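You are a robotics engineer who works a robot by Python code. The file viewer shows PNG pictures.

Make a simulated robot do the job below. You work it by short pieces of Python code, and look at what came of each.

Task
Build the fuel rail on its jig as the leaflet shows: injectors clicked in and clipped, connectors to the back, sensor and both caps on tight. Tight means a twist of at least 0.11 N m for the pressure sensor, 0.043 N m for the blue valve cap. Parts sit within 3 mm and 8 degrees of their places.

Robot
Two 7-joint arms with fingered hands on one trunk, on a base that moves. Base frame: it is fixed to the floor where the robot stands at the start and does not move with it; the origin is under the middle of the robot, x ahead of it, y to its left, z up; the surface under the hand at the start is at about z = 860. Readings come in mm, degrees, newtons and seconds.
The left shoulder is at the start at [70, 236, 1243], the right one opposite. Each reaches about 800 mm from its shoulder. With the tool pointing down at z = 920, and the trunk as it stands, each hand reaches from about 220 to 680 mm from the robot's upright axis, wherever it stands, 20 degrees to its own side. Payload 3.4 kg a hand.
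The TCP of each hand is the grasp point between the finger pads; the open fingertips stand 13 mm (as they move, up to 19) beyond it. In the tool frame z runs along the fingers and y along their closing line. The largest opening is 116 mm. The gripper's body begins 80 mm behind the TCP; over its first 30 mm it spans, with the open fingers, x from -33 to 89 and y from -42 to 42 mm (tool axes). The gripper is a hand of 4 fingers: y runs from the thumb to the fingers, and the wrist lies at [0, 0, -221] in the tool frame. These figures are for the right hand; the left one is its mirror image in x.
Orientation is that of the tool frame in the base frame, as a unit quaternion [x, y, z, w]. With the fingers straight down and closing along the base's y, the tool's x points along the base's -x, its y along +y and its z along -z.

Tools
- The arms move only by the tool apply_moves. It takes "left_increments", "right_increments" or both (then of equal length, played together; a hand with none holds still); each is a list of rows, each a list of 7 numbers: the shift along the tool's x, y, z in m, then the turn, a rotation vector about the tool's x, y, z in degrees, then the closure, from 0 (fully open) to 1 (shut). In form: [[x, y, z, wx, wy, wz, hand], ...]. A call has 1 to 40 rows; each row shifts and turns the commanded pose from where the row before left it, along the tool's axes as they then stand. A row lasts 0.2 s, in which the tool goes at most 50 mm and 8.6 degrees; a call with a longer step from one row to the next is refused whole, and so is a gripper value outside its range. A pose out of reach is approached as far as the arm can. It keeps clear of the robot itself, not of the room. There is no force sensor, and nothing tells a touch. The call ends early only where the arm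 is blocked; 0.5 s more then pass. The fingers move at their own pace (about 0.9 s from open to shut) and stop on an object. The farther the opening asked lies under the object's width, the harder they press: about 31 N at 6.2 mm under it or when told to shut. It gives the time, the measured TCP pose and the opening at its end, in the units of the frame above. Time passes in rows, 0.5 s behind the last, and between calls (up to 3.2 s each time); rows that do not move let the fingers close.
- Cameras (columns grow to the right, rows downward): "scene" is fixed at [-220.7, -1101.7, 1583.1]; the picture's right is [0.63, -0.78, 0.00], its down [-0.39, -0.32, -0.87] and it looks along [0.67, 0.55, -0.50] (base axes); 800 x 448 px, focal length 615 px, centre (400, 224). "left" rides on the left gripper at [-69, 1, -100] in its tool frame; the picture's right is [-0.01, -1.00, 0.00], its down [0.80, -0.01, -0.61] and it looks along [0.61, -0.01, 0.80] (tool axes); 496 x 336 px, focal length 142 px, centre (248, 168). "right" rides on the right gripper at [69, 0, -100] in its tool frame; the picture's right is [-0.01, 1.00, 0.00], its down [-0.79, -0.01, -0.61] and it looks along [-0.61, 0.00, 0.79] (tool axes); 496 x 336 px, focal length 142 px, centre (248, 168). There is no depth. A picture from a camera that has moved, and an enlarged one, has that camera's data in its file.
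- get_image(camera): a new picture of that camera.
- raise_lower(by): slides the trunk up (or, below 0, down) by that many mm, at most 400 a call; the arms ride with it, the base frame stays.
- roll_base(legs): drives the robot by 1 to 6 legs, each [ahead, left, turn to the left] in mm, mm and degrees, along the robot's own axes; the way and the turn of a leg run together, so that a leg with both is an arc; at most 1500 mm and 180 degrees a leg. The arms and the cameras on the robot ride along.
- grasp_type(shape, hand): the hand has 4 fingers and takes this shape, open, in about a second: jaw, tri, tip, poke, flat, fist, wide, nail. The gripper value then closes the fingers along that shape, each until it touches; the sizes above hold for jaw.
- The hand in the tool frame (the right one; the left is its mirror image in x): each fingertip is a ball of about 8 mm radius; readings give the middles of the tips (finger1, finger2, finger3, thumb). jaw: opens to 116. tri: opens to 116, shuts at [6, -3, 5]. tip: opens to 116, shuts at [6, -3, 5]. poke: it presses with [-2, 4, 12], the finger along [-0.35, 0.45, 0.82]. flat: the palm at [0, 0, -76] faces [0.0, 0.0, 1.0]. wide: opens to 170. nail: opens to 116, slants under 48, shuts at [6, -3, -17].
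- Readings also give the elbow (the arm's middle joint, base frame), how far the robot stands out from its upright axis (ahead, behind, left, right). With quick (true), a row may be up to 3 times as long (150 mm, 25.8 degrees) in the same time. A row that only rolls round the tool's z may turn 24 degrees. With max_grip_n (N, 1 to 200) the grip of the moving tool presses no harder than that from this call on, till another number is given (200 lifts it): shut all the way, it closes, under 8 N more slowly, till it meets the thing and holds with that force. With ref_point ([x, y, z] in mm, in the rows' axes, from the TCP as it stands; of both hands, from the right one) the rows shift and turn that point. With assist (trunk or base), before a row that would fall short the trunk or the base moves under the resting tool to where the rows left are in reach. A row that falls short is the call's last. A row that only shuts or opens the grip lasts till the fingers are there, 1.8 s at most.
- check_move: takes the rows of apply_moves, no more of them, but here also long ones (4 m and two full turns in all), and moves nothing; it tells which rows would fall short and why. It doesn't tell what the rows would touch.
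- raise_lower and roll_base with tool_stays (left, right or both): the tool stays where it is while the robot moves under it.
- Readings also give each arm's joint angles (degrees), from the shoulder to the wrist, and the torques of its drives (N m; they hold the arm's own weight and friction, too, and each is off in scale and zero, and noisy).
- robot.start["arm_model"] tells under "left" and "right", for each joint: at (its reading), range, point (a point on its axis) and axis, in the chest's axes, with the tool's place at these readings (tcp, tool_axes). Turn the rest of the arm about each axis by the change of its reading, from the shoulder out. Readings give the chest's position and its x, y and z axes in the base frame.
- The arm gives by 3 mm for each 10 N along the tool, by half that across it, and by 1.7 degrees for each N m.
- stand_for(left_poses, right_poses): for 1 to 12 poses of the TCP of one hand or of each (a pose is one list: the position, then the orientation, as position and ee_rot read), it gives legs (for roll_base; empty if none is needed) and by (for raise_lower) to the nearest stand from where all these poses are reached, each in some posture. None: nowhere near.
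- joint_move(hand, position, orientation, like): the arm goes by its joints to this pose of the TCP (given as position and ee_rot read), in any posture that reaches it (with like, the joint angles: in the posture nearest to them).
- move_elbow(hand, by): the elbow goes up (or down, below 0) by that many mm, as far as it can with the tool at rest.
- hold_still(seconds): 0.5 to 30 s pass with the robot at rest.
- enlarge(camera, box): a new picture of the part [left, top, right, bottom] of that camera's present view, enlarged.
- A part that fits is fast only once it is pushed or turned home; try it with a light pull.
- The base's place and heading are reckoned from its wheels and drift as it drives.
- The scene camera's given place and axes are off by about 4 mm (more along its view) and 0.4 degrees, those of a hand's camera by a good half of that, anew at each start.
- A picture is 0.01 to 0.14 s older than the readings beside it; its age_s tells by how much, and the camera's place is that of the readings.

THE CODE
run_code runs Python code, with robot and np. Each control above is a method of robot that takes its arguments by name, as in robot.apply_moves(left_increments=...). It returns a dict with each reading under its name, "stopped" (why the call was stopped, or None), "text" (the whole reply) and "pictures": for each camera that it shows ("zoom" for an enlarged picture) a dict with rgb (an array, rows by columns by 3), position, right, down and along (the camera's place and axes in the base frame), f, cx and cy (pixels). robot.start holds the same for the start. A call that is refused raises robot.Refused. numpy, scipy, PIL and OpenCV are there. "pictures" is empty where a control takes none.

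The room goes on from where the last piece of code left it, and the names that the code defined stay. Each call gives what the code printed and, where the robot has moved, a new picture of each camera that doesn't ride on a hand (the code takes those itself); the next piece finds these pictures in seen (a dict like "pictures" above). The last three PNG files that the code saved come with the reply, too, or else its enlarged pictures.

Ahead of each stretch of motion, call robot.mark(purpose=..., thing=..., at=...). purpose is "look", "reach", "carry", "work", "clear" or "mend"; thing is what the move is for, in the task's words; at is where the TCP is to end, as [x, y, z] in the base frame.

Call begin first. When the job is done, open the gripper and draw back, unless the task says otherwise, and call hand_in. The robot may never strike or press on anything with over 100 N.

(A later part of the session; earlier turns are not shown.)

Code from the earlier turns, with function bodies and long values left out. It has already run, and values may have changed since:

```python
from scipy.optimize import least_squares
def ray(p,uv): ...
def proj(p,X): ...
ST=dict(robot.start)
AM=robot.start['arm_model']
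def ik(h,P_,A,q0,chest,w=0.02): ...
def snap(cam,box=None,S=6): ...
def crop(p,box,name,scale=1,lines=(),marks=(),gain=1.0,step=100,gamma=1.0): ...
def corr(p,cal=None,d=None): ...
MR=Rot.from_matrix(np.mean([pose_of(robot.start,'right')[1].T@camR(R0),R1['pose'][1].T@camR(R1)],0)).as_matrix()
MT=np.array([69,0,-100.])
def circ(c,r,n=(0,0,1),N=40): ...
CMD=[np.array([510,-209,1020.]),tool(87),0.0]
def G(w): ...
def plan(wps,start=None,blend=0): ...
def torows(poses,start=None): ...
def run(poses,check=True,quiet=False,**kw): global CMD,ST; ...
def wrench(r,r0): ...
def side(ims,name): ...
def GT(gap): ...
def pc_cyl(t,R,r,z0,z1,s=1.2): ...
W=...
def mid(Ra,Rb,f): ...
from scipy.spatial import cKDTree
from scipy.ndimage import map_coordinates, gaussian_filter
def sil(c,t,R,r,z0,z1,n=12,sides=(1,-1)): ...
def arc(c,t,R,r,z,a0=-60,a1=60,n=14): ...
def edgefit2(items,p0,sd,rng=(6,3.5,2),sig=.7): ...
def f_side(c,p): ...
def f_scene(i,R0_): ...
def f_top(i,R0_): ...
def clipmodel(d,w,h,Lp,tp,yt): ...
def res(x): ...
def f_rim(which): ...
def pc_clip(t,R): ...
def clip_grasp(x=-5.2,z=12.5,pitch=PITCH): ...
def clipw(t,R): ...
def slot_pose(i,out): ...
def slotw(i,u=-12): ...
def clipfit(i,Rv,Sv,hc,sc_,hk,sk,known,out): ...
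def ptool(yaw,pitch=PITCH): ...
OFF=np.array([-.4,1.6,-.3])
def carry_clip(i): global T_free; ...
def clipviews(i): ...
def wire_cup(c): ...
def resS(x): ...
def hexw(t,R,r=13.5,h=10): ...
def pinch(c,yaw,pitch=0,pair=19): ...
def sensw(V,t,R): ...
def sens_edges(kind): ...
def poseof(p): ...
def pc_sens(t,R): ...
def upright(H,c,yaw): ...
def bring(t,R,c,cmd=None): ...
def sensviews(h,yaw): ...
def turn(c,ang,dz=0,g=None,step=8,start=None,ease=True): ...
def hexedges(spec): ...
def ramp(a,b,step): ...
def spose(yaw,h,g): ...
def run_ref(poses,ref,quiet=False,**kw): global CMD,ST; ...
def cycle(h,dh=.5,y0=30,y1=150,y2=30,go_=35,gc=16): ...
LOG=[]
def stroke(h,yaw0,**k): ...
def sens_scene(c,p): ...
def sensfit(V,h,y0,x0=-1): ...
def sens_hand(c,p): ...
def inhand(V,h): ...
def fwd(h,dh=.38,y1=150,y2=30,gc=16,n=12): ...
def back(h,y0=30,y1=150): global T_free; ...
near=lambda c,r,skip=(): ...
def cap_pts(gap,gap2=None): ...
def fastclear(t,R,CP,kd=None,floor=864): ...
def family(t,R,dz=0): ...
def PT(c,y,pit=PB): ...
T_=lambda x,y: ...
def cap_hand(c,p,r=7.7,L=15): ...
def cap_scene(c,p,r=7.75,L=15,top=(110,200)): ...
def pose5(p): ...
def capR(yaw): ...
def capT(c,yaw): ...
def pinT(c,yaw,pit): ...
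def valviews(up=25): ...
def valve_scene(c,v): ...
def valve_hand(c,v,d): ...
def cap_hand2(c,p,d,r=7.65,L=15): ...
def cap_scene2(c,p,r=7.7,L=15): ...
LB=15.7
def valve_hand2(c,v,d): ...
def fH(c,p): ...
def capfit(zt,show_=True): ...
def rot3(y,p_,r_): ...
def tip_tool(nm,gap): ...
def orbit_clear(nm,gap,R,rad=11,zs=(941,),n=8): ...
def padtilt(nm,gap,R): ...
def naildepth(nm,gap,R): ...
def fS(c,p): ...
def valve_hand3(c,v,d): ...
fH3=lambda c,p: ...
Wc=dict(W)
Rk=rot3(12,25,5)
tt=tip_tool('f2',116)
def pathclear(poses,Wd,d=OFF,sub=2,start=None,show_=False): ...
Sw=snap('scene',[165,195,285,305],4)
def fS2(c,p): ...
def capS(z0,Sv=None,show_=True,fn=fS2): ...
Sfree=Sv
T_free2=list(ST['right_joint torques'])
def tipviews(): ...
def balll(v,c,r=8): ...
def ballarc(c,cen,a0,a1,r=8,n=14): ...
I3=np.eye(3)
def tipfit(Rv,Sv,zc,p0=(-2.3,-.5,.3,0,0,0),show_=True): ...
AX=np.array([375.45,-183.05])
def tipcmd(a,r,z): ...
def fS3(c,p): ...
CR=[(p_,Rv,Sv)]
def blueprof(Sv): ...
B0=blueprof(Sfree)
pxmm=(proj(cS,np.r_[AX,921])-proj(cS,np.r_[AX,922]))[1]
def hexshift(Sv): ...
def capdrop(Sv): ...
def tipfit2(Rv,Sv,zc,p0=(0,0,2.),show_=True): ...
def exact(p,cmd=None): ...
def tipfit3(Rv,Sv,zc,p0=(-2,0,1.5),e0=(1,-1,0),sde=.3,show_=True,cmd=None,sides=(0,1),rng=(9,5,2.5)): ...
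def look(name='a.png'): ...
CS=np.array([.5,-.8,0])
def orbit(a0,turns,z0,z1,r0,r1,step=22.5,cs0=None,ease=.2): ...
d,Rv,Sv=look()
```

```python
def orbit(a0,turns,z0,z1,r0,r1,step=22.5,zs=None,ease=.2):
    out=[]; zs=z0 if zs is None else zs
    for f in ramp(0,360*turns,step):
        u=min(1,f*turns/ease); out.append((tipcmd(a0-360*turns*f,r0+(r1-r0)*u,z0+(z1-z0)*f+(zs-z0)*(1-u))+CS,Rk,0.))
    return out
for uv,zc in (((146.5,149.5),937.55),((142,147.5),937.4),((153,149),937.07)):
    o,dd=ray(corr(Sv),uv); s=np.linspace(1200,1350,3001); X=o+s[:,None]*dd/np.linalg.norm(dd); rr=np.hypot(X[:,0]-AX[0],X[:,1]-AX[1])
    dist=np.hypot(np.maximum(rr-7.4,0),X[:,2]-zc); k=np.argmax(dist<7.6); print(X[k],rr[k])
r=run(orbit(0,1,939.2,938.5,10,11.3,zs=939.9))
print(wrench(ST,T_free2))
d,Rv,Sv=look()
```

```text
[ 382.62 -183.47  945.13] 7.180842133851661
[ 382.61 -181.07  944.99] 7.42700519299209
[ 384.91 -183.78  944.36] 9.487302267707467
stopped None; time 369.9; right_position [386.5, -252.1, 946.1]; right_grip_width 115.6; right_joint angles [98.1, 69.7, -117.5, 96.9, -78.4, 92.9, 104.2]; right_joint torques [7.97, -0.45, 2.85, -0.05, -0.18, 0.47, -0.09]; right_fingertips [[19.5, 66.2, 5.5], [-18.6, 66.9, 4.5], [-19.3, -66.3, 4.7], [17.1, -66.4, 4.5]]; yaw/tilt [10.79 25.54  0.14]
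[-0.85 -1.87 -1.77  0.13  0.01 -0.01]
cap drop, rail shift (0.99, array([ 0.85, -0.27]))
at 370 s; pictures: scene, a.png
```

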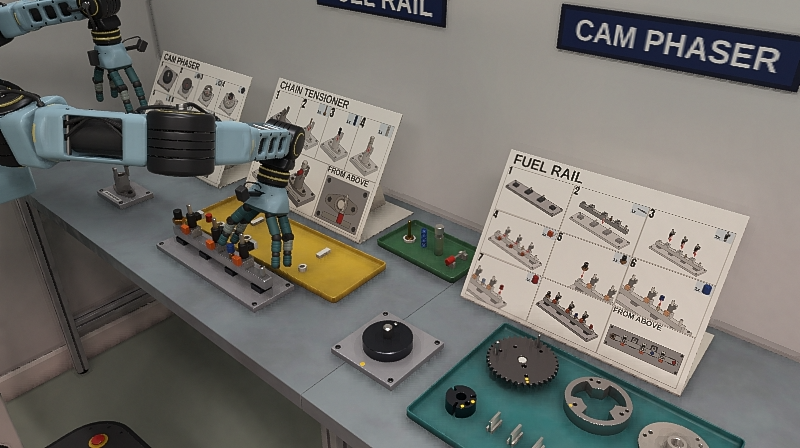

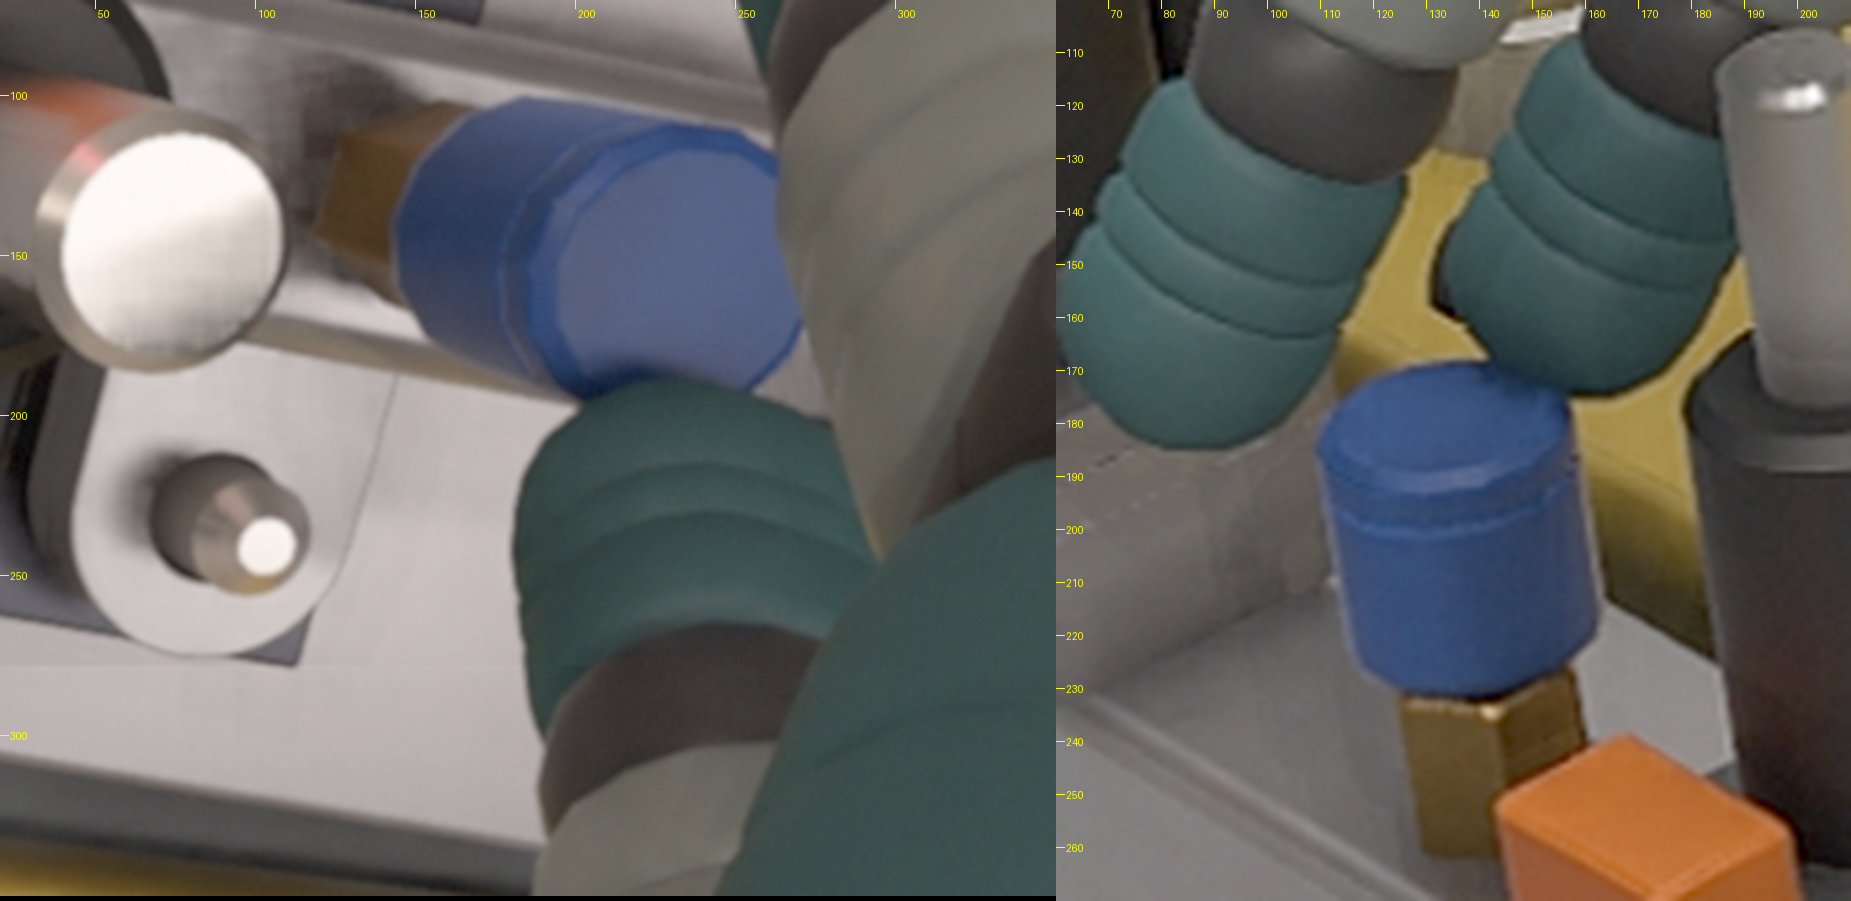

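```python
r=run(orbit(0,2,938.2,937.0,11.3,11.7,zs=938.5))
print(wrench(ST,T_free2))
d,Rv,Sv=look()
```

```text
stopped None; time 377.2; right_position [385.1, -250.6, 945.3]; right_grip_width 115.6; right_joint angles [98.4, 69.5, -118.1, 96.7, -78.2, 92.6, 104.1]; right_joint torques [8.35, -0.31, 2.87, -0.16, -0.29, 0.64, -0.1]; right_fingertips [[19.5, 66.2, 5.5], [-18.6, 66.9, 4.5], [-19.3, -66.3, 4.7], [17.1, -66.4, 4.5]]; yaw/tilt [10.79 25.54  0.14]
[-0.96 -2.56 -0.71  0.12 -0.01  0.01]
cap drop, rail shift (1.8, array([ 0.21, -0.28]))
at 377 s; pictures: scene, a.png
```

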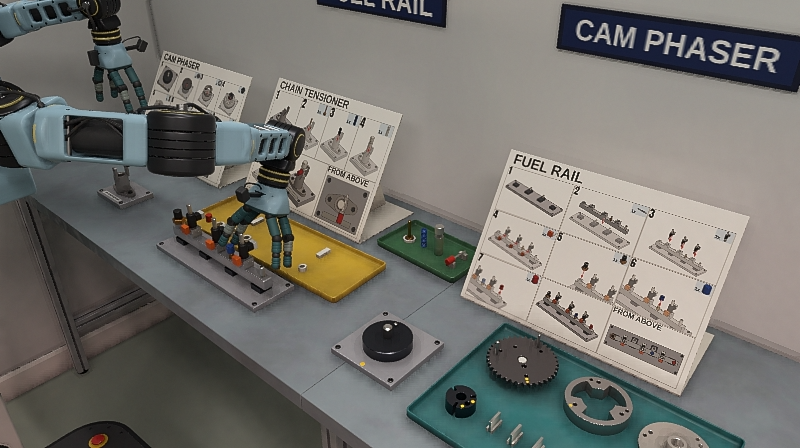

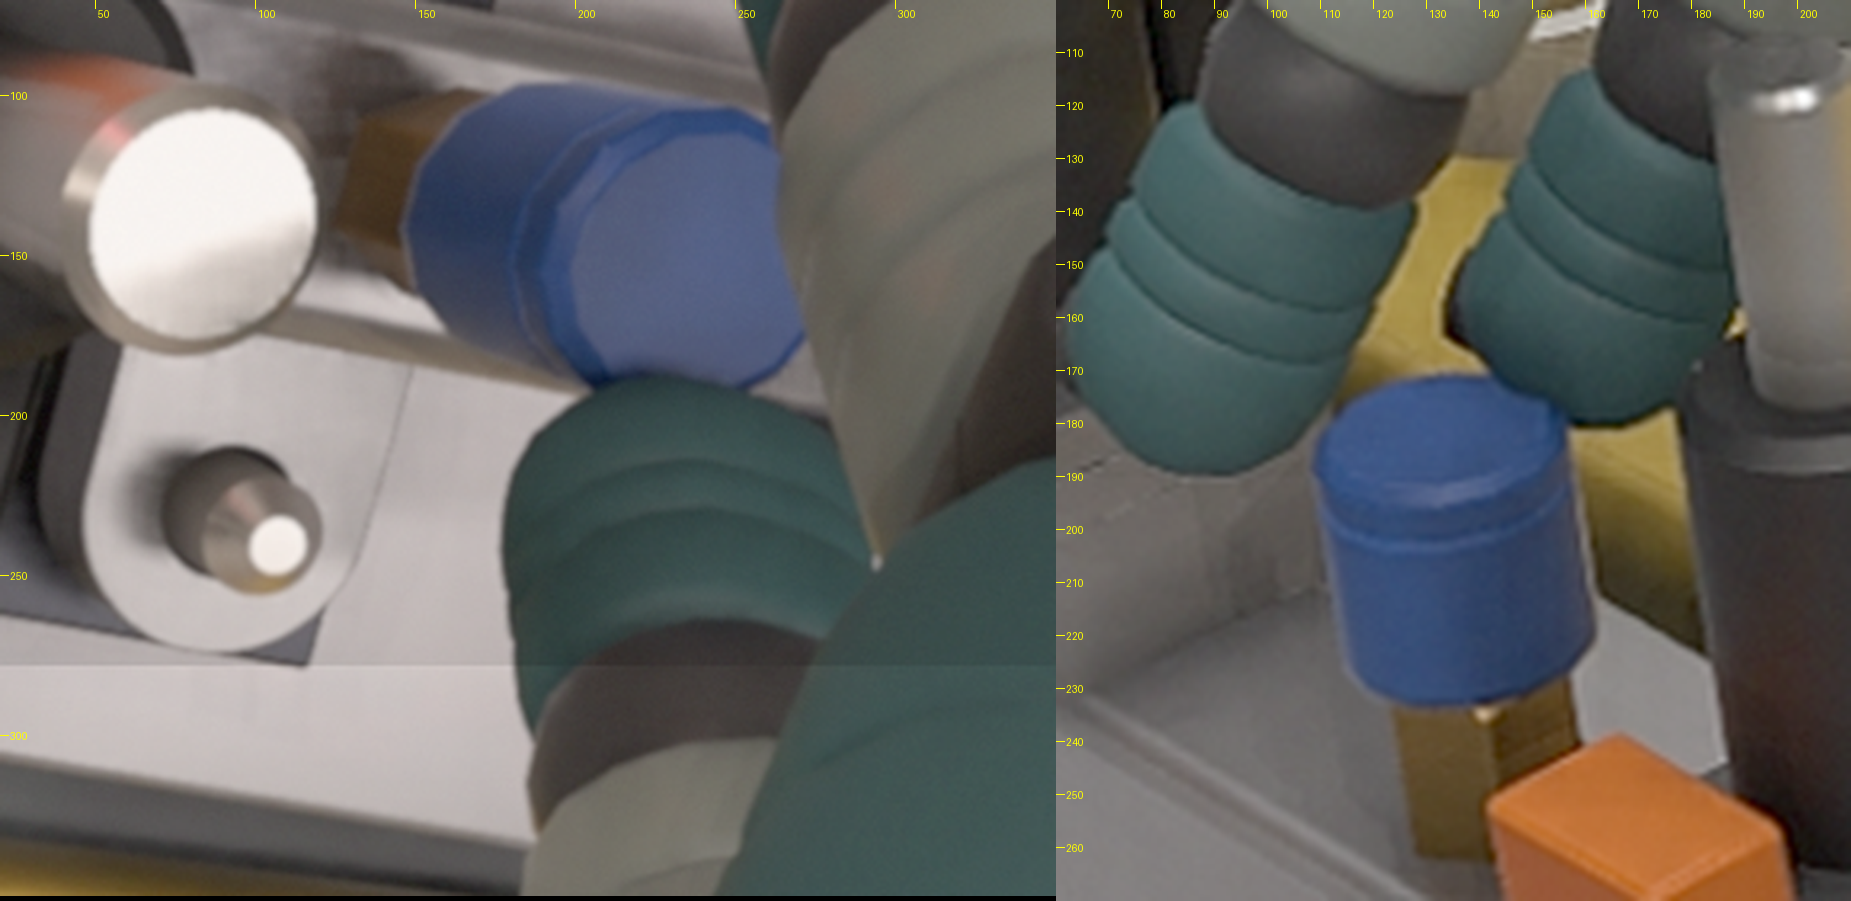

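```python
r=run(orbit(0,2,936.8,936.0,11.7,11.6,zs=937.0))
print(wrench(ST,T_free2))
d,Rv,Sv=look()
```

```text
stopped None; time 384.6; right_position [384.8, -251.9, 943.1]; right_grip_width 115.2; right_joint angles [98.6, 69.2, -118.4, 96.6, -78.1, 92.5, 104.1]; right_joint torques [9.04, -0.48, 3.17, 0.07, -0.18, 0.55, -0.11]; right_fingertips [[19.5, 66.2, 5.5], [-18.4, 65.9, 4.2], [-19.3, -66.3, 4.7], [17.1, -66.4, 4.5]]; yaw/tilt [10.85 25.63 -0.12]
[-0.6  -1.95  0.4   0.12 -0.07  0.02]
cap drop, rail shift (2.5, array([-0.53,  0.13]))
at 385 s; pictures: scene, a.png
```

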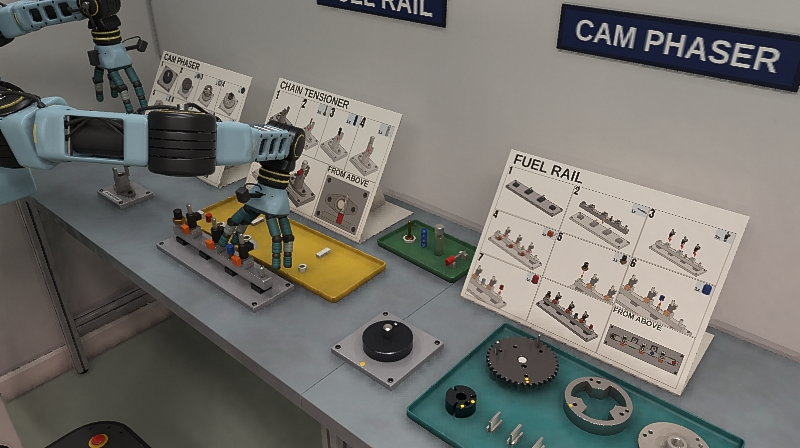

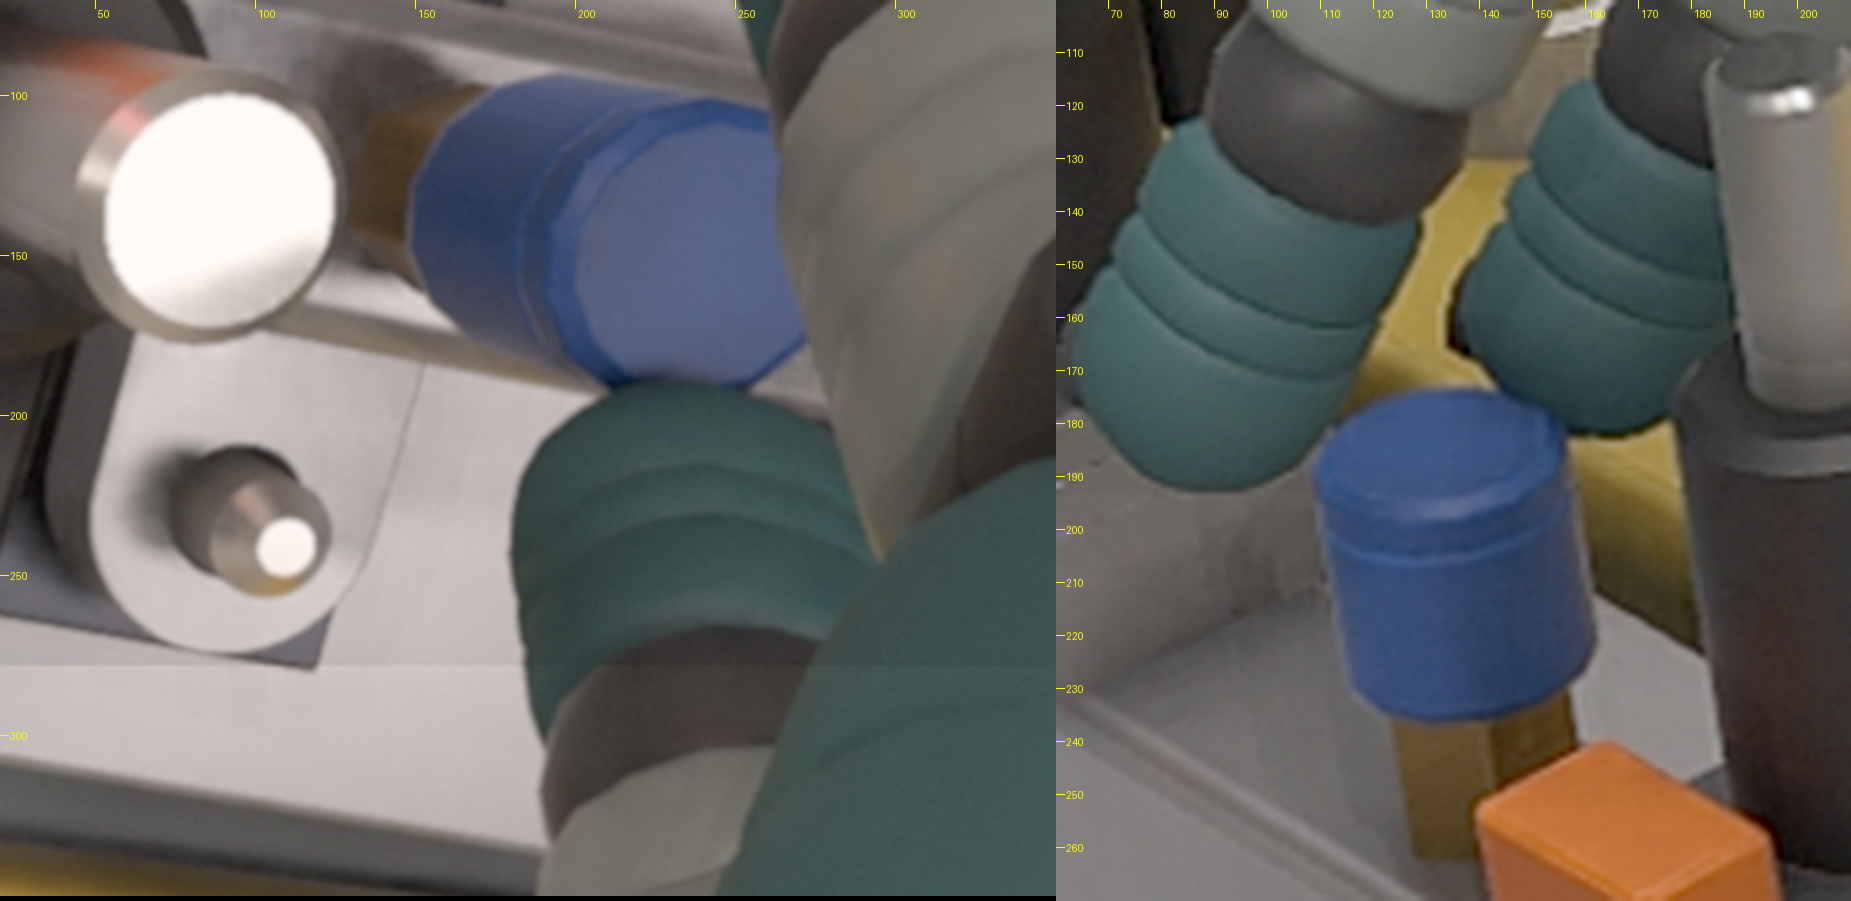

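```python
def tshift(A,B,box,p0=(0.2,0.2)):
    a=A['rgb'].astype(float); b=B['rgb'].astype(float); x0,y0,x1,y1=box; ys,xs=np.mgrid[y0:y1,x0:x1]
    a=gaussian_filter(a,(.8,.8,0)); b=gaussian_filter(b,(.8,.8,0))
    def f(p): return np.concatenate([(map_coordinates(b[...,k],[ys+p[1],xs+p[0]],order=1)*p[2]-a[y0:y1,x0:x1,k]).ravel() for k in range(3)])
    return least_squares(f,[p0[0],p0[1],1.],x_scale=[1,1,.05],loss='soft_l1',f_scale=6).x[:2]
for d_,R_,S_,*_ in CR:
    h=tshift(Sfree,S_,(120,240,137,267)); c=tshift(Sfree,S_,(150,246,190,272)); j=tshift(Sfree,S_,(175,190,195,235))
    print('raw drop',round(float(np.median(blueprof(S_)-B0)/pxmm),2),'hex',h,'clip',c,'inj',j)
Sw2=snap('scene',[165,195,285,305],4)
side([crop(Sw,[0,20,440,400],None,2.1,gamma=.7,step=50),crop(Sw2,[0,20,440,400],None,2.1,gamma=.7,step=50)],'b.png')
```

```text
raw drop -0.03 hex [1.72 0.07] clip [-0.11 -0.28] inj [-0.19 -0.5 ]
raw drop 0.13 hex [1.64 0.09] clip [-0.11 -0.26] inj [-0.2  -0.51]
raw drop 0.46 hex [1.73 0.09] clip [-0.28 -0.36] inj [-0.17 -0.49]
raw drop 0.72 hex [5.11 0.28] clip [ 1.78 -1.04] inj [2.15 0.71]
raw drop 1.52 hex [ 2.69 -0.11] clip [ 0.35 -1.03] inj [ 0.31 -0.36]
raw drop 2.63 hex [ 1.59 -0.26] clip [-1.78  0.08] inj [-0.37 -0.59]
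at 385 s; pictures: b.png
```

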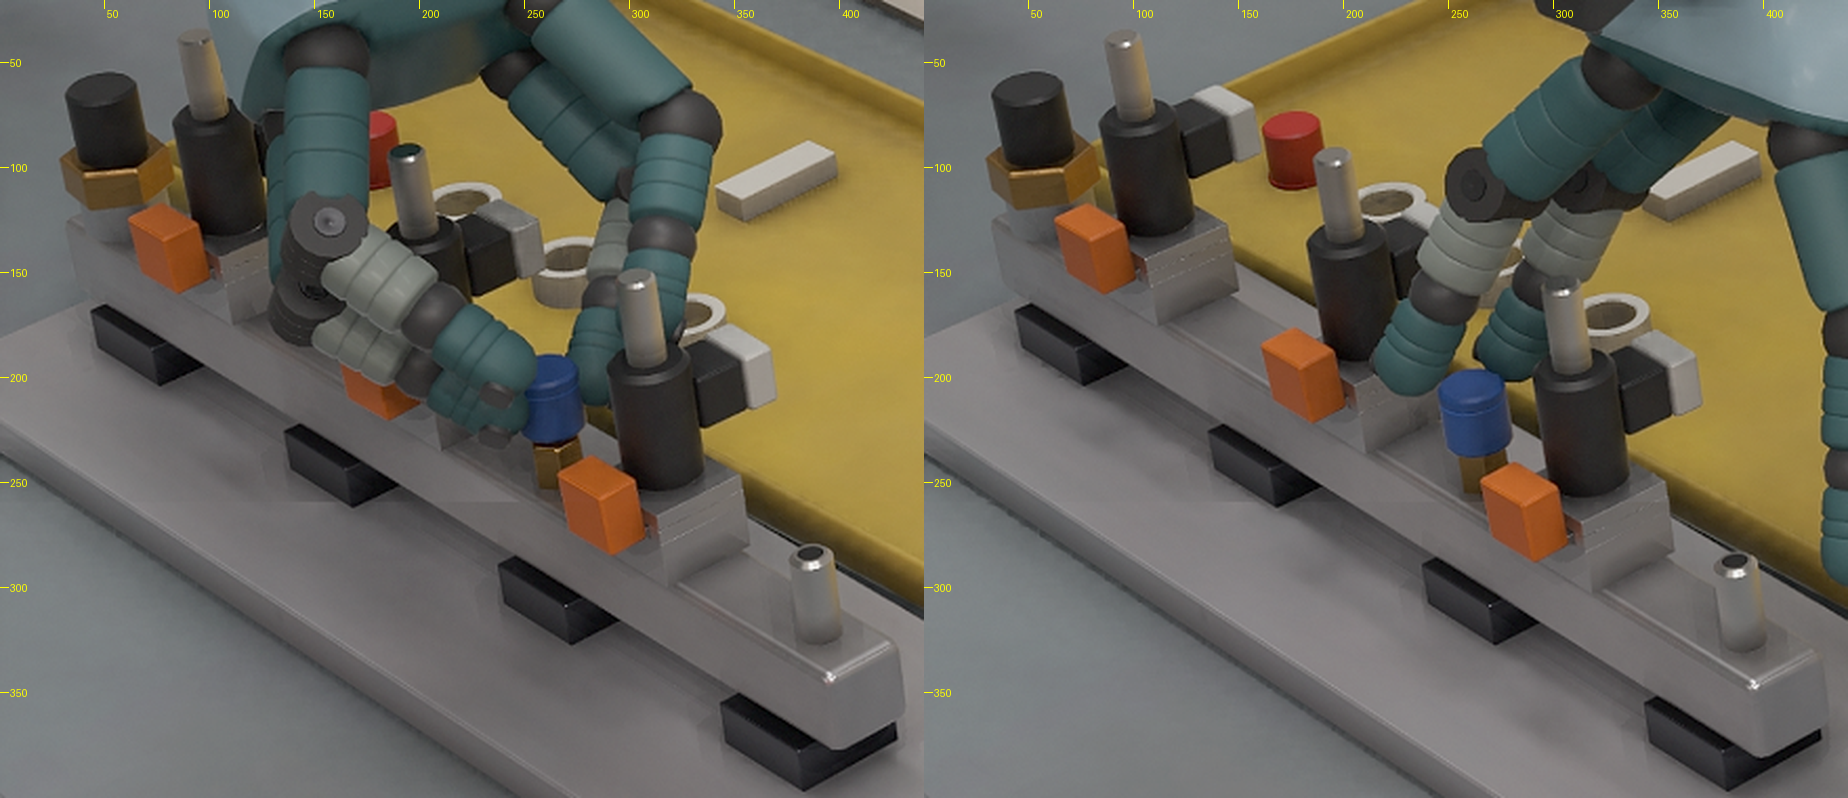

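```python
r=run(orbit(0,1,936.0,935.7,11.6,11.4,zs=936.0))
print(wrench(ST,T_free2))
Rv,Sv=tipviews(); CR.append((None,Rv,Sv,list(CMD)))
def rep(S_):
    c=tshift(Sfree,S_,(150,246,190,272)); j=tshift(Sfree,S_,(175,190,195,235))
    print('raw drop',round(float(np.median(blueprof(S_)-B0)/pxmm),2),'clip',c,'inj',j)
rep(Sv)
side([crop(CR[-2][1],[120,70,290,220],None,5.4,gamma=.65,step=50),crop(Rv,[120,70,290,220],None,5.4,gamma=.65,step=50)],'a.png')
side([crop(CR[-2][2],[90,150,190,270],None,7,gamma=.65,step=10),crop(Sv,[90,150,190,270],None,7,gamma=.65,step=10)],'b.png')
```

```text
stopped None; time 388.6; right_position [386.1, -252.5, 942.2]; right_grip_width 115.6; right_joint angles [98.5, 69.3, -118.7, 96.6, -78.2, 92.2, 103.9]; right_joint torques [8.65, -0.49, 3.1, -0.23, -0.1, 0.59, -0.08]; right_fingertips [[19.5, 66.2, 5.5], [-19.1, 67.9, 3.6], [-19.3, -66.3, 4.7], [17.1, -66.4, 4.5]]; yaw/tilt [10.82 25.53  0.02]
[-0.59 -2.03 -0.02  0.17  0.04 -0.04]
raw drop 2.84 clip [-2.22  0.23] inj [-0.93 -0.81]
at 389 s; pictures: scene, a.png, b.png
```

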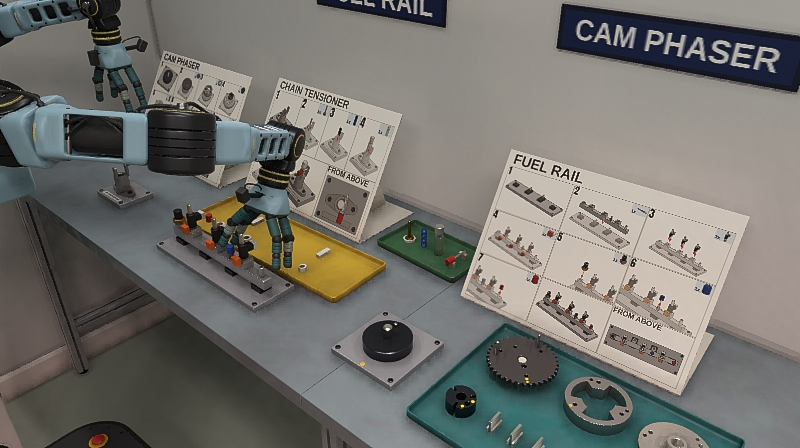

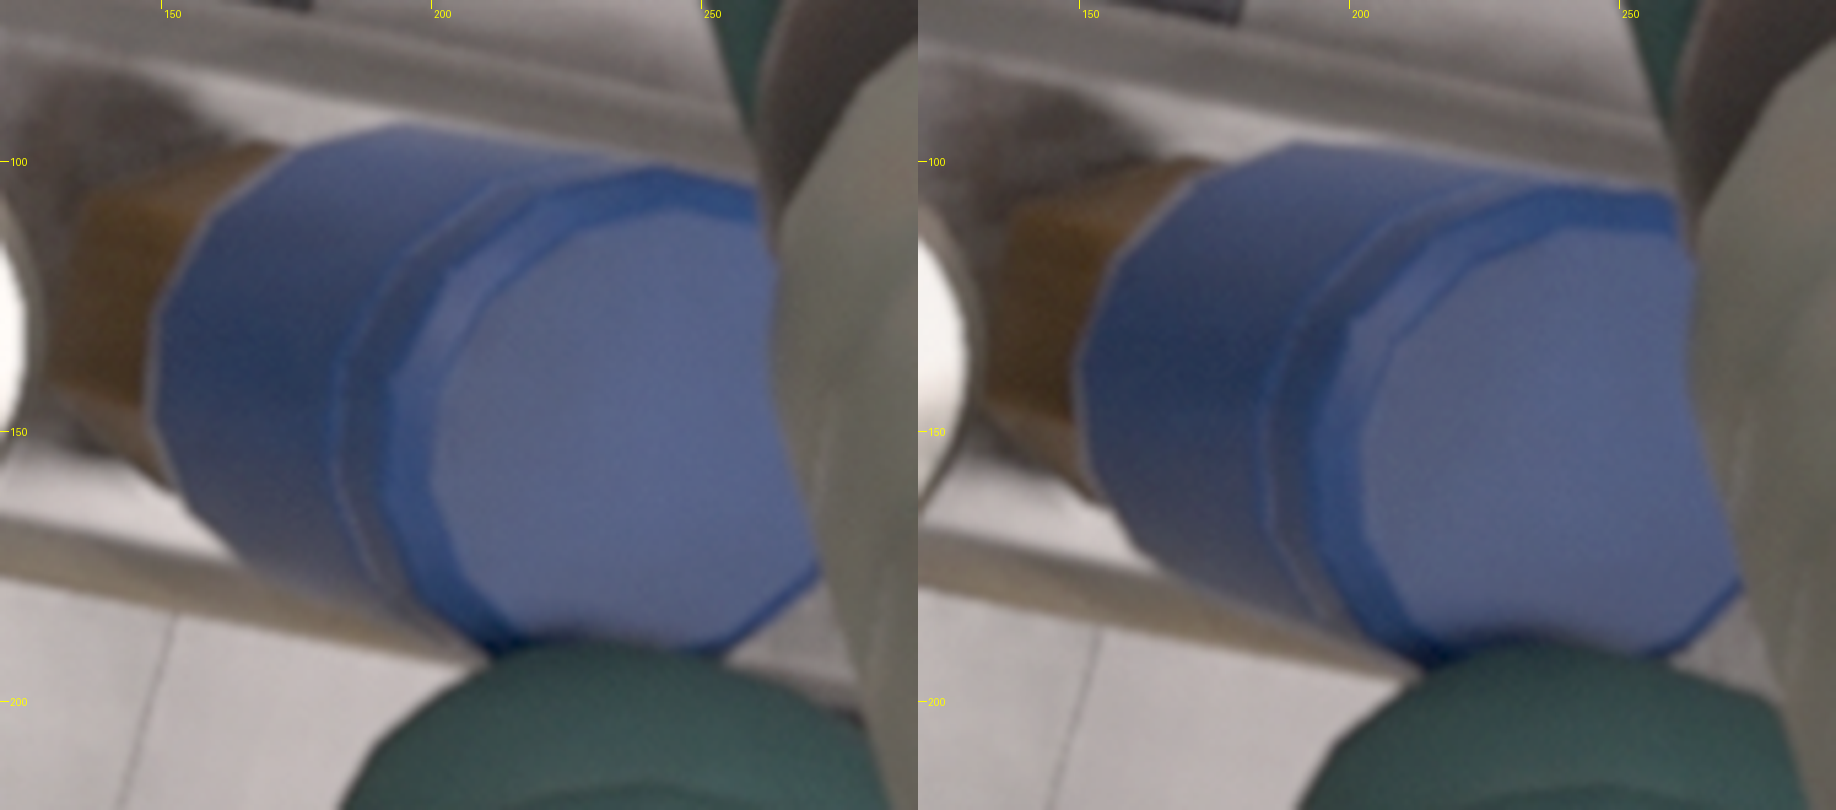

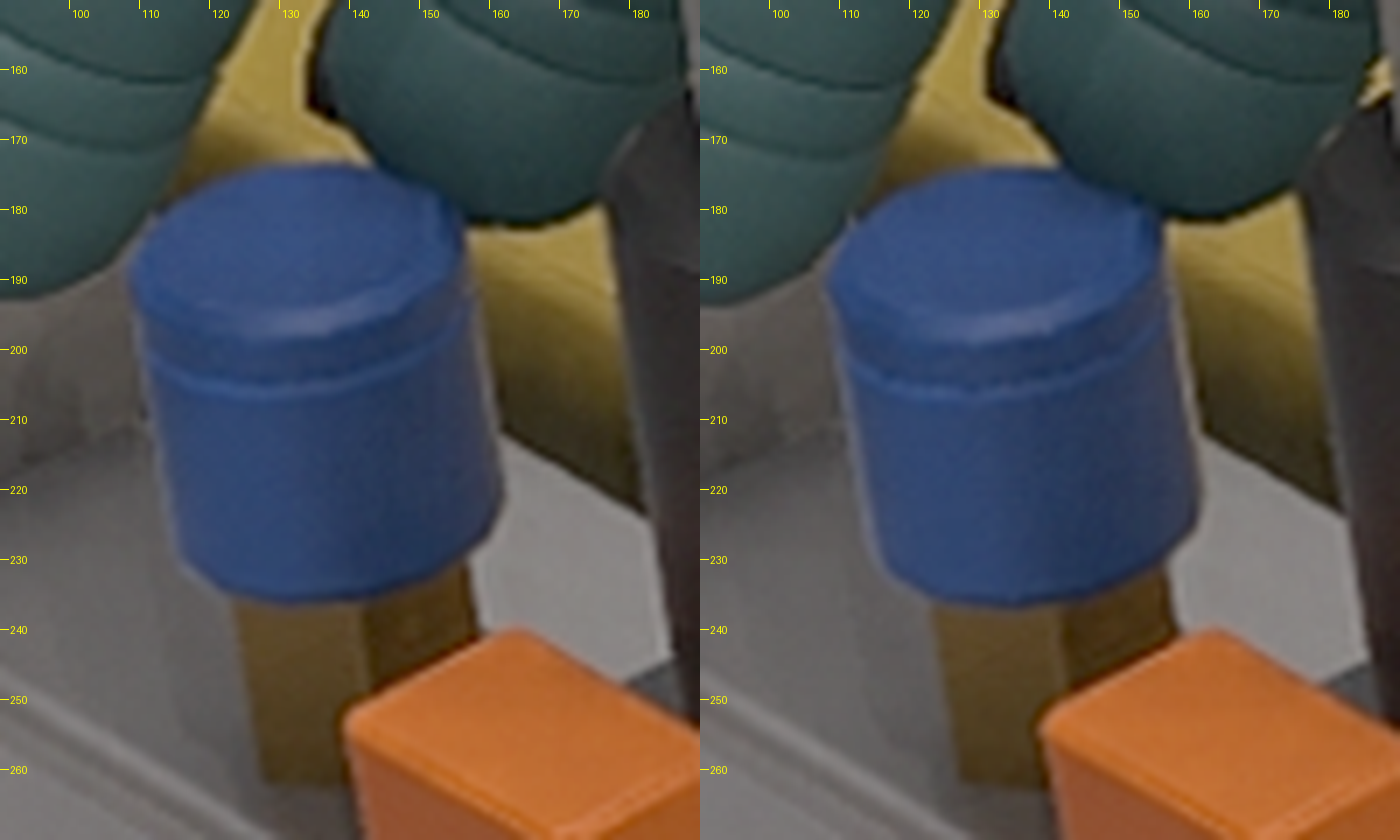

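```python
for L in LOG[-4:]: print(L[0],L[1],L[2])
def gon(t,r,z,ph,ks,n=5,N=14):
    out=[]
    for k in ks:
        a0=np.radians(ph+k*360/N); a1=np.radians(ph+(k+1)*360/N)
        A=np.array([r*np.cos(a0),r*np.sin(a0),z]); B=np.array([r*np.cos(a1),r*np.sin(a1),z]); out+=list(np.linspace(A,B,n+2)[1:-1]+t)
    return np.array(out)
def radial(Rv,t,r,z,a0,a1,w=1.0,n=None,key=None):
    c=corr(Rv); im=gaussian_filter(Rv['rgb'].astype(float),(.7,.7,0)); A=np.radians(np.arange(a0,a1,1.5)); s=np.arange(-w,w,.02); out=[]
    for a in A:
        uv=proj(c,np.c_[(r+s)*np.cos(a),(r+s)*np.sin(a),0*s+z]+t)-.5
        pf=np.stack([map_coordinates(im[...,k],[uv[:,1],uv[:,0]],order=1) for k in range(3)],-1)
        v=key(pf); g=np.abs(v[12:]-v[:-12]); g2=np.maximum(g-.6*g.max(),0); out.append((g2*s[6:-6]).sum()/g2.sum())
    return A,np.array(out)
def phase(A,rho):
    M=np.c_[np.ones_like(A),np.cos(A),np.sin(A),np.cos(2*A),np.sin(2*A),np.cos(14*A),np.sin(14*A)]; x=np.linalg.lstsq(M,rho,rcond=None)[0]
    return np.degrees(np.arctan2(x[6],x[5]))/14%(360/14),np.hypot(x[5],x[6]),np.std(rho-M@x)
def facet(Rv,cmd,zc,show_=False):
    V=exact(Rv,cmd); tc=np.r_[AX,zc]
    b=Rv['rgb'].astype(float); m=(b[...,2]-b[...,0]>25)&(b[...,2]>b[...,1]+12); ys,xs=np.nonzero(m); c=corr(V)
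    uv=proj(c,circ(tc-[0,0,LB],7.5)); uv2=proj(c,circ(tc,7.5)); du=np.array([np.percentile(xs,.1)-uv[:,0].min(),np.percentile(ys,.1)-uv[:,1].min()])
    d0=(du[0]*c['right']+du[1]*c['down'])*((tc-c['position'])@c['along']+10)/c['f']
    def fh(c,p):
        t=tc+p[:3]; return sil(c,t,I3,7.5,-LB+1.5,-6)+[arc(c,t,I3,7.5,-LB,-65,65)]
    p,e=edgefit2([(V,fh)],d0,[1,1,1],rng=(5,3,2)); t=tc+p
    o=c['position']-t; am=np.degrees(np.arctan2(o[1],o[0]))
    A,rho=radial(V,t,7.5,-LB,am-70,am+70,key=lambda pf:pf[:,2]-pf[:,0]); ph=phase(A,rho)
    if show_: crop(V,[120,70,290,220],'a.png',5.4,gamma=.65,step=50,lines=[gon(t,7.62,-LB,ph[0],range(14))])
    return np.round(ph,3),t
for k,zc in ((-3,935.9),(-2,934.9),(-1,934.7)): print(facet(CR[k][1],CR[k][3],zc,True))
```

```text
[-1.7   0.62  2.12 69.  ] [-2.99  4.11  1.6   0.3   0.08 -0.12] 0.07
[-1.5   0.63  1.8  67.8 ] [-2.33  4.25  1.58  0.12  0.15 -0.1 ] 0.05
[-1.25  0.6   1.5  67.8 ] [-0.72  1.27  4.28 -0.11  0.12 -0.11] 0.0
[-1.47  0.59  0.7  66.21] [-4.11 -2.83  2.07  0.31 -0.16 -0.08] -0.04
  resid [-0.0, 0.0, 0.0]
(array([24.51,  0.07,  0.05]), array([ 377.67, -184.2 ,  935.61]))
  resid [0.1, -0.0, -0.1]
(array([10.44,  0.06,  0.03]), array([ 377.1 , -184.31,  935.04]))
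  resid [-0.0, 0.0, -0.1]
(array([18.78,  0.06,  0.05]), array([ 377.35, -183.66,  934.31]))
at 389 s; pictures: a.png
```

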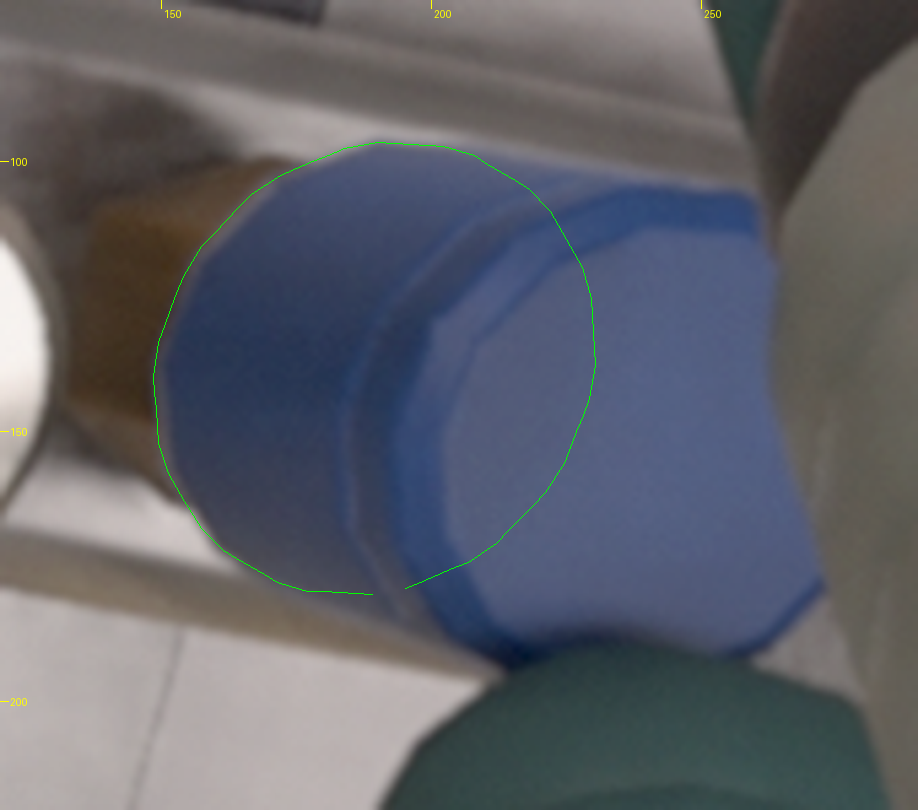

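```python
def arcmove(a0,a1,z0,z1,r0,r1,step=15):
    return [(tipcmd(a0+(a1-a0)*f,r0+(r1-r0)*f,z0+(z1-z0)*f)+CS,Rk,0.) for f in ramp(a0,a1,step)]
r=run(arcmove(0,-28,935.7,935.6,11.4,11.2))
print(wrench(ST,T_free2))
Rv,Sv=tipviews(); CR.append((None,Rv,Sv,list(CMD))); rep(Sv); print(facet(Rv,CMD,934.7,True))
```

```text
stopped None; time 389.5; right_position [385.1, -257.0, 943.4]; right_grip_width 115.4; right_joint angles [98.5, 69.9, -118.6, 96.3, -78.4, 92.3, 103.3]; right_joint torques [8.08, -0.39, 2.54, -0.23, -0.29, 0.71, -0.17]; right_fingertips [[19.5, 66.2, 5.5], [-19.3, 66.2, 4.5], [-19.3, -66.3, 4.7], [17.1, -66.4, 4.5]]; yaw/tilt [10.82 25.53  0.02]
[-1.21 -2.71 -1.22  0.15  0.06  0.07]
raw drop 2.97 clip [-2.56  0.69] inj [-1.4  -1.15]
  resid [0.1, 0.0, 0.5]
(array([18.92,  0.09,  0.04]), array([ 376.19, -184.66,  934.19]))
at 390 s; pictures: scene, a.png
```

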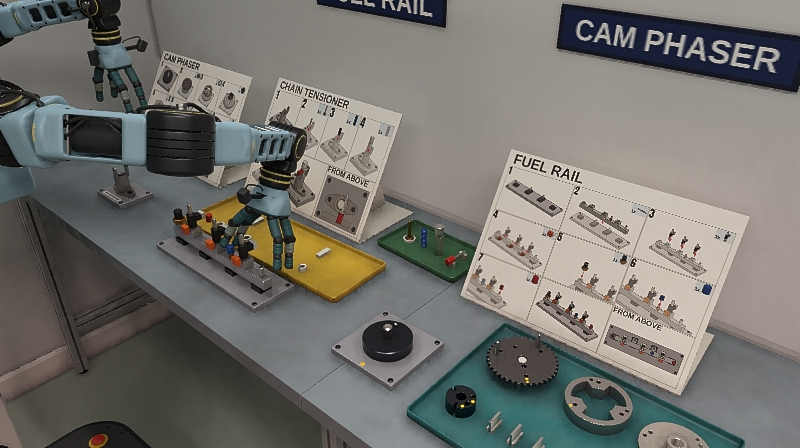

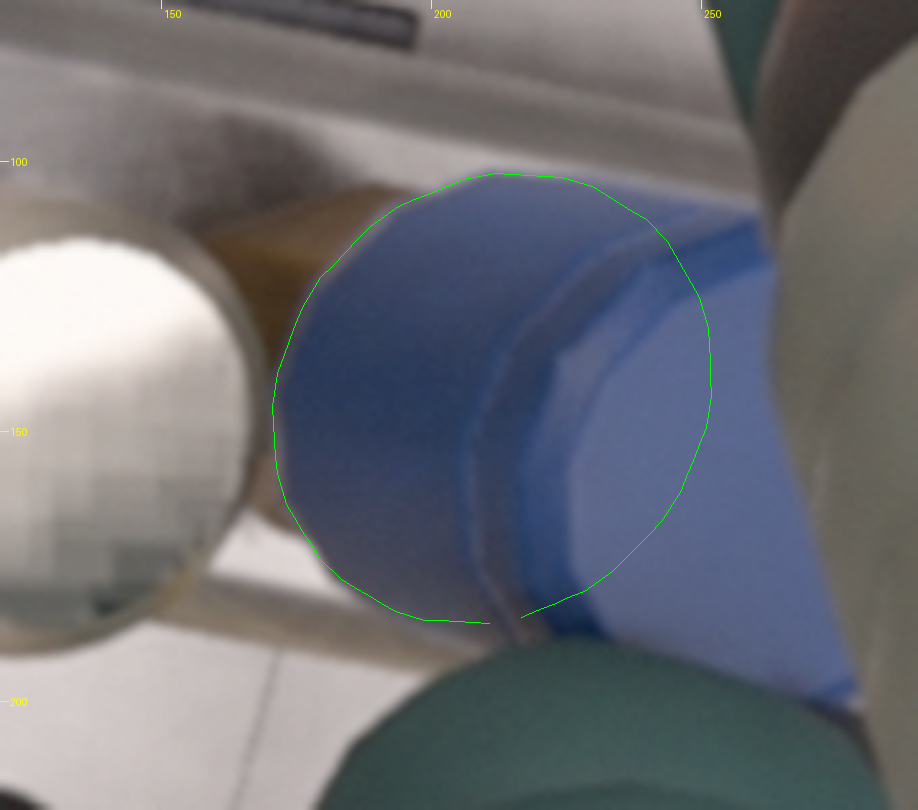

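```python
ZC=934.7
Wn={k:v for k,v in W.items() if k in('rail','inj1','inj2','inj3','cup2','cup3','clip2','clip3','pipe','pins','tabs')}
KDn=cKDTree(np.vstack(list(Wn.values())))
CPs={g:cap_pts(g,f) for g,f in((2,10),(38,38),(24,24))}
def pose_p(yaw,pit,zp,roll=0):
    R=rot3(yaw,pit,roll); return np.r_[AX,zp]-R@[-19,0,3.5],R
for pit in (44,49,52,55,58):
    print('pitch',pit)
    for g in (2,24,38):
        print('  ',g,[ (y_,round(float(fastclear(*pose_p(y_,pit,931.3),CPs[g],KDn)[0]),1)) for y_ in range(64,104,4)])
    print('   j6',[(y_,ik('right',*pose_p(y_,pit,931.3),np.array([98,41,-127,114,-100,107,87.]),np.array(ST['chest position']),w=.003)[0].round().tolist()) for y_ in (72,92)])
print(AM['right']['range'])
```

```text
pitch 44
   2 [(64, -1.2), (68, -1.8), (72, -2.0), (76, -1.7), (80, -1.1), (84, -0.2), (88, 1.1), (92, 0.8), (96, -0.3), (100, -2.7)]
   24 [(64, -5.0), (68, -3.3), (72, -2.3), (76, -1.6), (80, -0.8), (84, 0.3), (88, 1.4), (92, 2.8), (96, 0.7), (100, -2.0)]
   38 [(64, -4.1), (68, -4.0), (72, -3.5), (76, -2.7), (80, -1.5), (84, -0.2), (88, 1.4), (92, 3.3), (96, 2.1), (100, -0.9)]
   j6 [(72, [98.0, 44.0, -126.0, 114.0, -99.0, 104.0, 88.0]), (92, [101.0, 45.0, -131.0, 124.0, -112.0, 101.0, 79.0])]
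pitch 49
   2 [(64, 0.7), (68, 0.4), (72, 0.3), (76, 0.6), (80, 1.3), (84, 2.1), (88, 2.8), (92, 0.1), (96, -2.8), (100, -5.7)]
   24 [(64, -2.5), (68, -1.0), (72, 0.8), (76, 1.6), (80, 2.5), (84, 3.5), (88, 4.1), (92, 1.5), (96, -1.7), (100, -4.7)]
   38 [(64, -1.4), (68, -1.0), (72, -0.3), (76, 0.6), (80, 1.7), (84, 3.1), (88, 4.6), (92, 2.9), (96, 0.0), (100, -2.9)]
   j6 [(72, [96.0, 40.0, -127.0, 111.0, -98.0, 107.0, 89.0]), (92, [100.0, 41.0, -132.0, 122.0, -111.0, 105.0, 82.0])]
pitch 52
   2 [(64, 1.6), (68, 2.0), (72, 2.0), (76, 2.3), (80, 3.0), (84, 3.8), (88, 1.8), (92, -0.9), (96, -4.1), (100, -7.3)]
   24 [(64, -0.7), (68, 0.7), (72, 2.5), (76, 3.6), (80, 4.5), (84, 5.4), (88, 3.1), (92, 0.5), (96, -2.8), (100, -5.9)]
   38 [(64, 0.3), (68, 0.9), (72, 1.6), (76, 2.6), (80, 3.7), (84, 5.0), (88, 4.5), (92, 2.0), (96, -0.9), (100, -3.8)]
   j6 [(72, [95.0, 38.0, -127.0, 109.0, -97.0, 109.0, 90.0]), (92, [98.0, 38.0, -132.0, 121.0, -110.0, 107.0, 84.0])]
pitch 55
   2 [(64, 0.7), (68, 3.3), (72, 3.8), (76, 4.2), (80, 4.8), (84, 4.0), (88, 1.0), (92, -1.8), (96, -5.0), (100, -8.2)]
   24 [(64, 1.2), (68, 2.6), (72, 4.2), (76, 5.6), (80, 6.4), (84, 5.2), (88, 2.4), (92, -0.2), (96, -3.4), (100, -6.4)]
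   38 [(64, 1.7), (68, 2.7), (72, 3.5), (76, 4.5), (80, 5.7), (84, 6.3), (88, 3.8), (92, 1.3), (96, -1.5), (100, -4.5)]
   j6 [(72, [94.0, 35.0, -127.0, 107.0, -97.0, 111.0, 90.0]), (92, [97.0, 35.0, -133.0, 119.0, -110.0, 109.0, 85.0])]
pitch 58
   2 [(64, 0.3), (68, 1.9), (72, 2.7), (76, 4.1), (80, 4.0), (84, 2.4), (88, 0.4), (92, -2.5), (96, -5.8), (100, -8.8)]
   24 [(64, 0.5), (68, 1.5), (72, 3.1), (76, 5.1), (80, 4.0), (84, 2.4), (88, 1.3), (92, -1.1), (96, -3.9), (100, -6.8)]
   38 [(64, 0.6), (68, 2.3), (72, 4.4), (76, 6.4), (80, 4.0), (84, 2.4), (88, 2.0), (92, -0.3), (96, -2.7), (100, -5.2)]
   j6 [(72, [94.0, 33.0, -128.0, 105.0, -96.0, 112.0, 91.0]), (92, [96.0, 33.0, -133.0, 117.0, -109.0, 110.0, 86.0])]
[[-66.0, 170.0], [-23.0, 147.0], [-147.0, 147.0], [2.0, 144.0], [-164.0, 164.0], [-115.0, 115.0], [-172.0, 172.0]]
at 390 s; pictures: none, as the robot has not moved
```

```python
Wc['cap']=pc_cyl(np.r_[AX,0],np.eye(3),7.75,ZC-LB,ZC)
PIT2=54.5; dT=np.array([-2.7,.2,.5])
tB,RB=pose_p(84,PIT2,931.3); tB=tB-dT
p0,R0,g0=CMD
wps=[(p0+[0,0,24],R0,0,12,4),(p0+[-6,14,52],mid(R0,RB,.3),G(100),22,7.5),(tB+[0,-8,56],mid(R0,RB,.8),G(45),22,7.5),(tB+[0,0,36],RB,G(30),16,7),(tB+[0,0,13],RB,G(30),10,4)]
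PP_=plan(wps,blend=1.5)
pc=pathclear(PP_,Wc,d=np.array([-2.5,.4,0.3])); print(len(PP_),pc[1::2])
c=robot.check_move(right_increments=torows(PP_))['text']; print(c)
if min(a[0] for a in pc[6:])>5 and 'every row is in reach' in c:
    robot.mark(purpose='reach',thing='blue valve cap (pinch for the final tightening)',at=[float(a) for a in tB+dT])
    r=run(PP_)
```

```text
17 [(-1.1, 0, 'f2tip', 'cap'), (8.3, 1, 'f2tip', 'cap'), (17.4, 2, 'f2tip', 'cap'), (23.8, 3, 'f2tip', 'cap'), (27.5, 4, 'f2tip', 'inj3'), (31.3, 5, 'f2tip', 'inj3'), (33.7, 6, 'f2mid', 'inj2'), (31.1, 7, 'f2mid', 'inj2'), (28.6, 8, 'f3tip', 'inj3'), (27.2, 9, 'f3tip', 'inj3'), (27.7, 10, 'f3tip', 'inj3'), (27.4, 11, 'f2mid', 'inj2'), (24.3, 12, 'thtip', 'inj3'), (20.4, 13, 'thtip', 'inj3'), (17.0, 14, 'thtip', 'inj3'), (11.1, 15, 'f2tip', 'cap'), (9.2, 16, 'f2tip', 'cap')]
every row is in reach
right fingertips at the last pose, as now bent (base frame): [[309.0, -199.0, 974.0], [312.0, -176.0, 943.0], [443.0, -191.0, 943.0], [441.0, -213.0, 973.0]]
stopped None; time 393.8; right_position [375.8, -189.7, 962.3]; right_grip_width 29.8; right_joint angles [97.7, 37.4, -128.7, 116.4, -103.7, 111.2, 86.7]; right_joint torques [10.04, -0.02, 2.24, 0.33, -0.18, 0.6, -0.13]; right_fingertips [[18.6, 22.5, 5.5], [-18.5, 22.9, 5.2], [-19.1, -23.5, 5.2], [18.0, -22.6, 5.1]]; yaw/tilt [ 86.42   5.11 -54.28]
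at 394 s; pictures: scene
```

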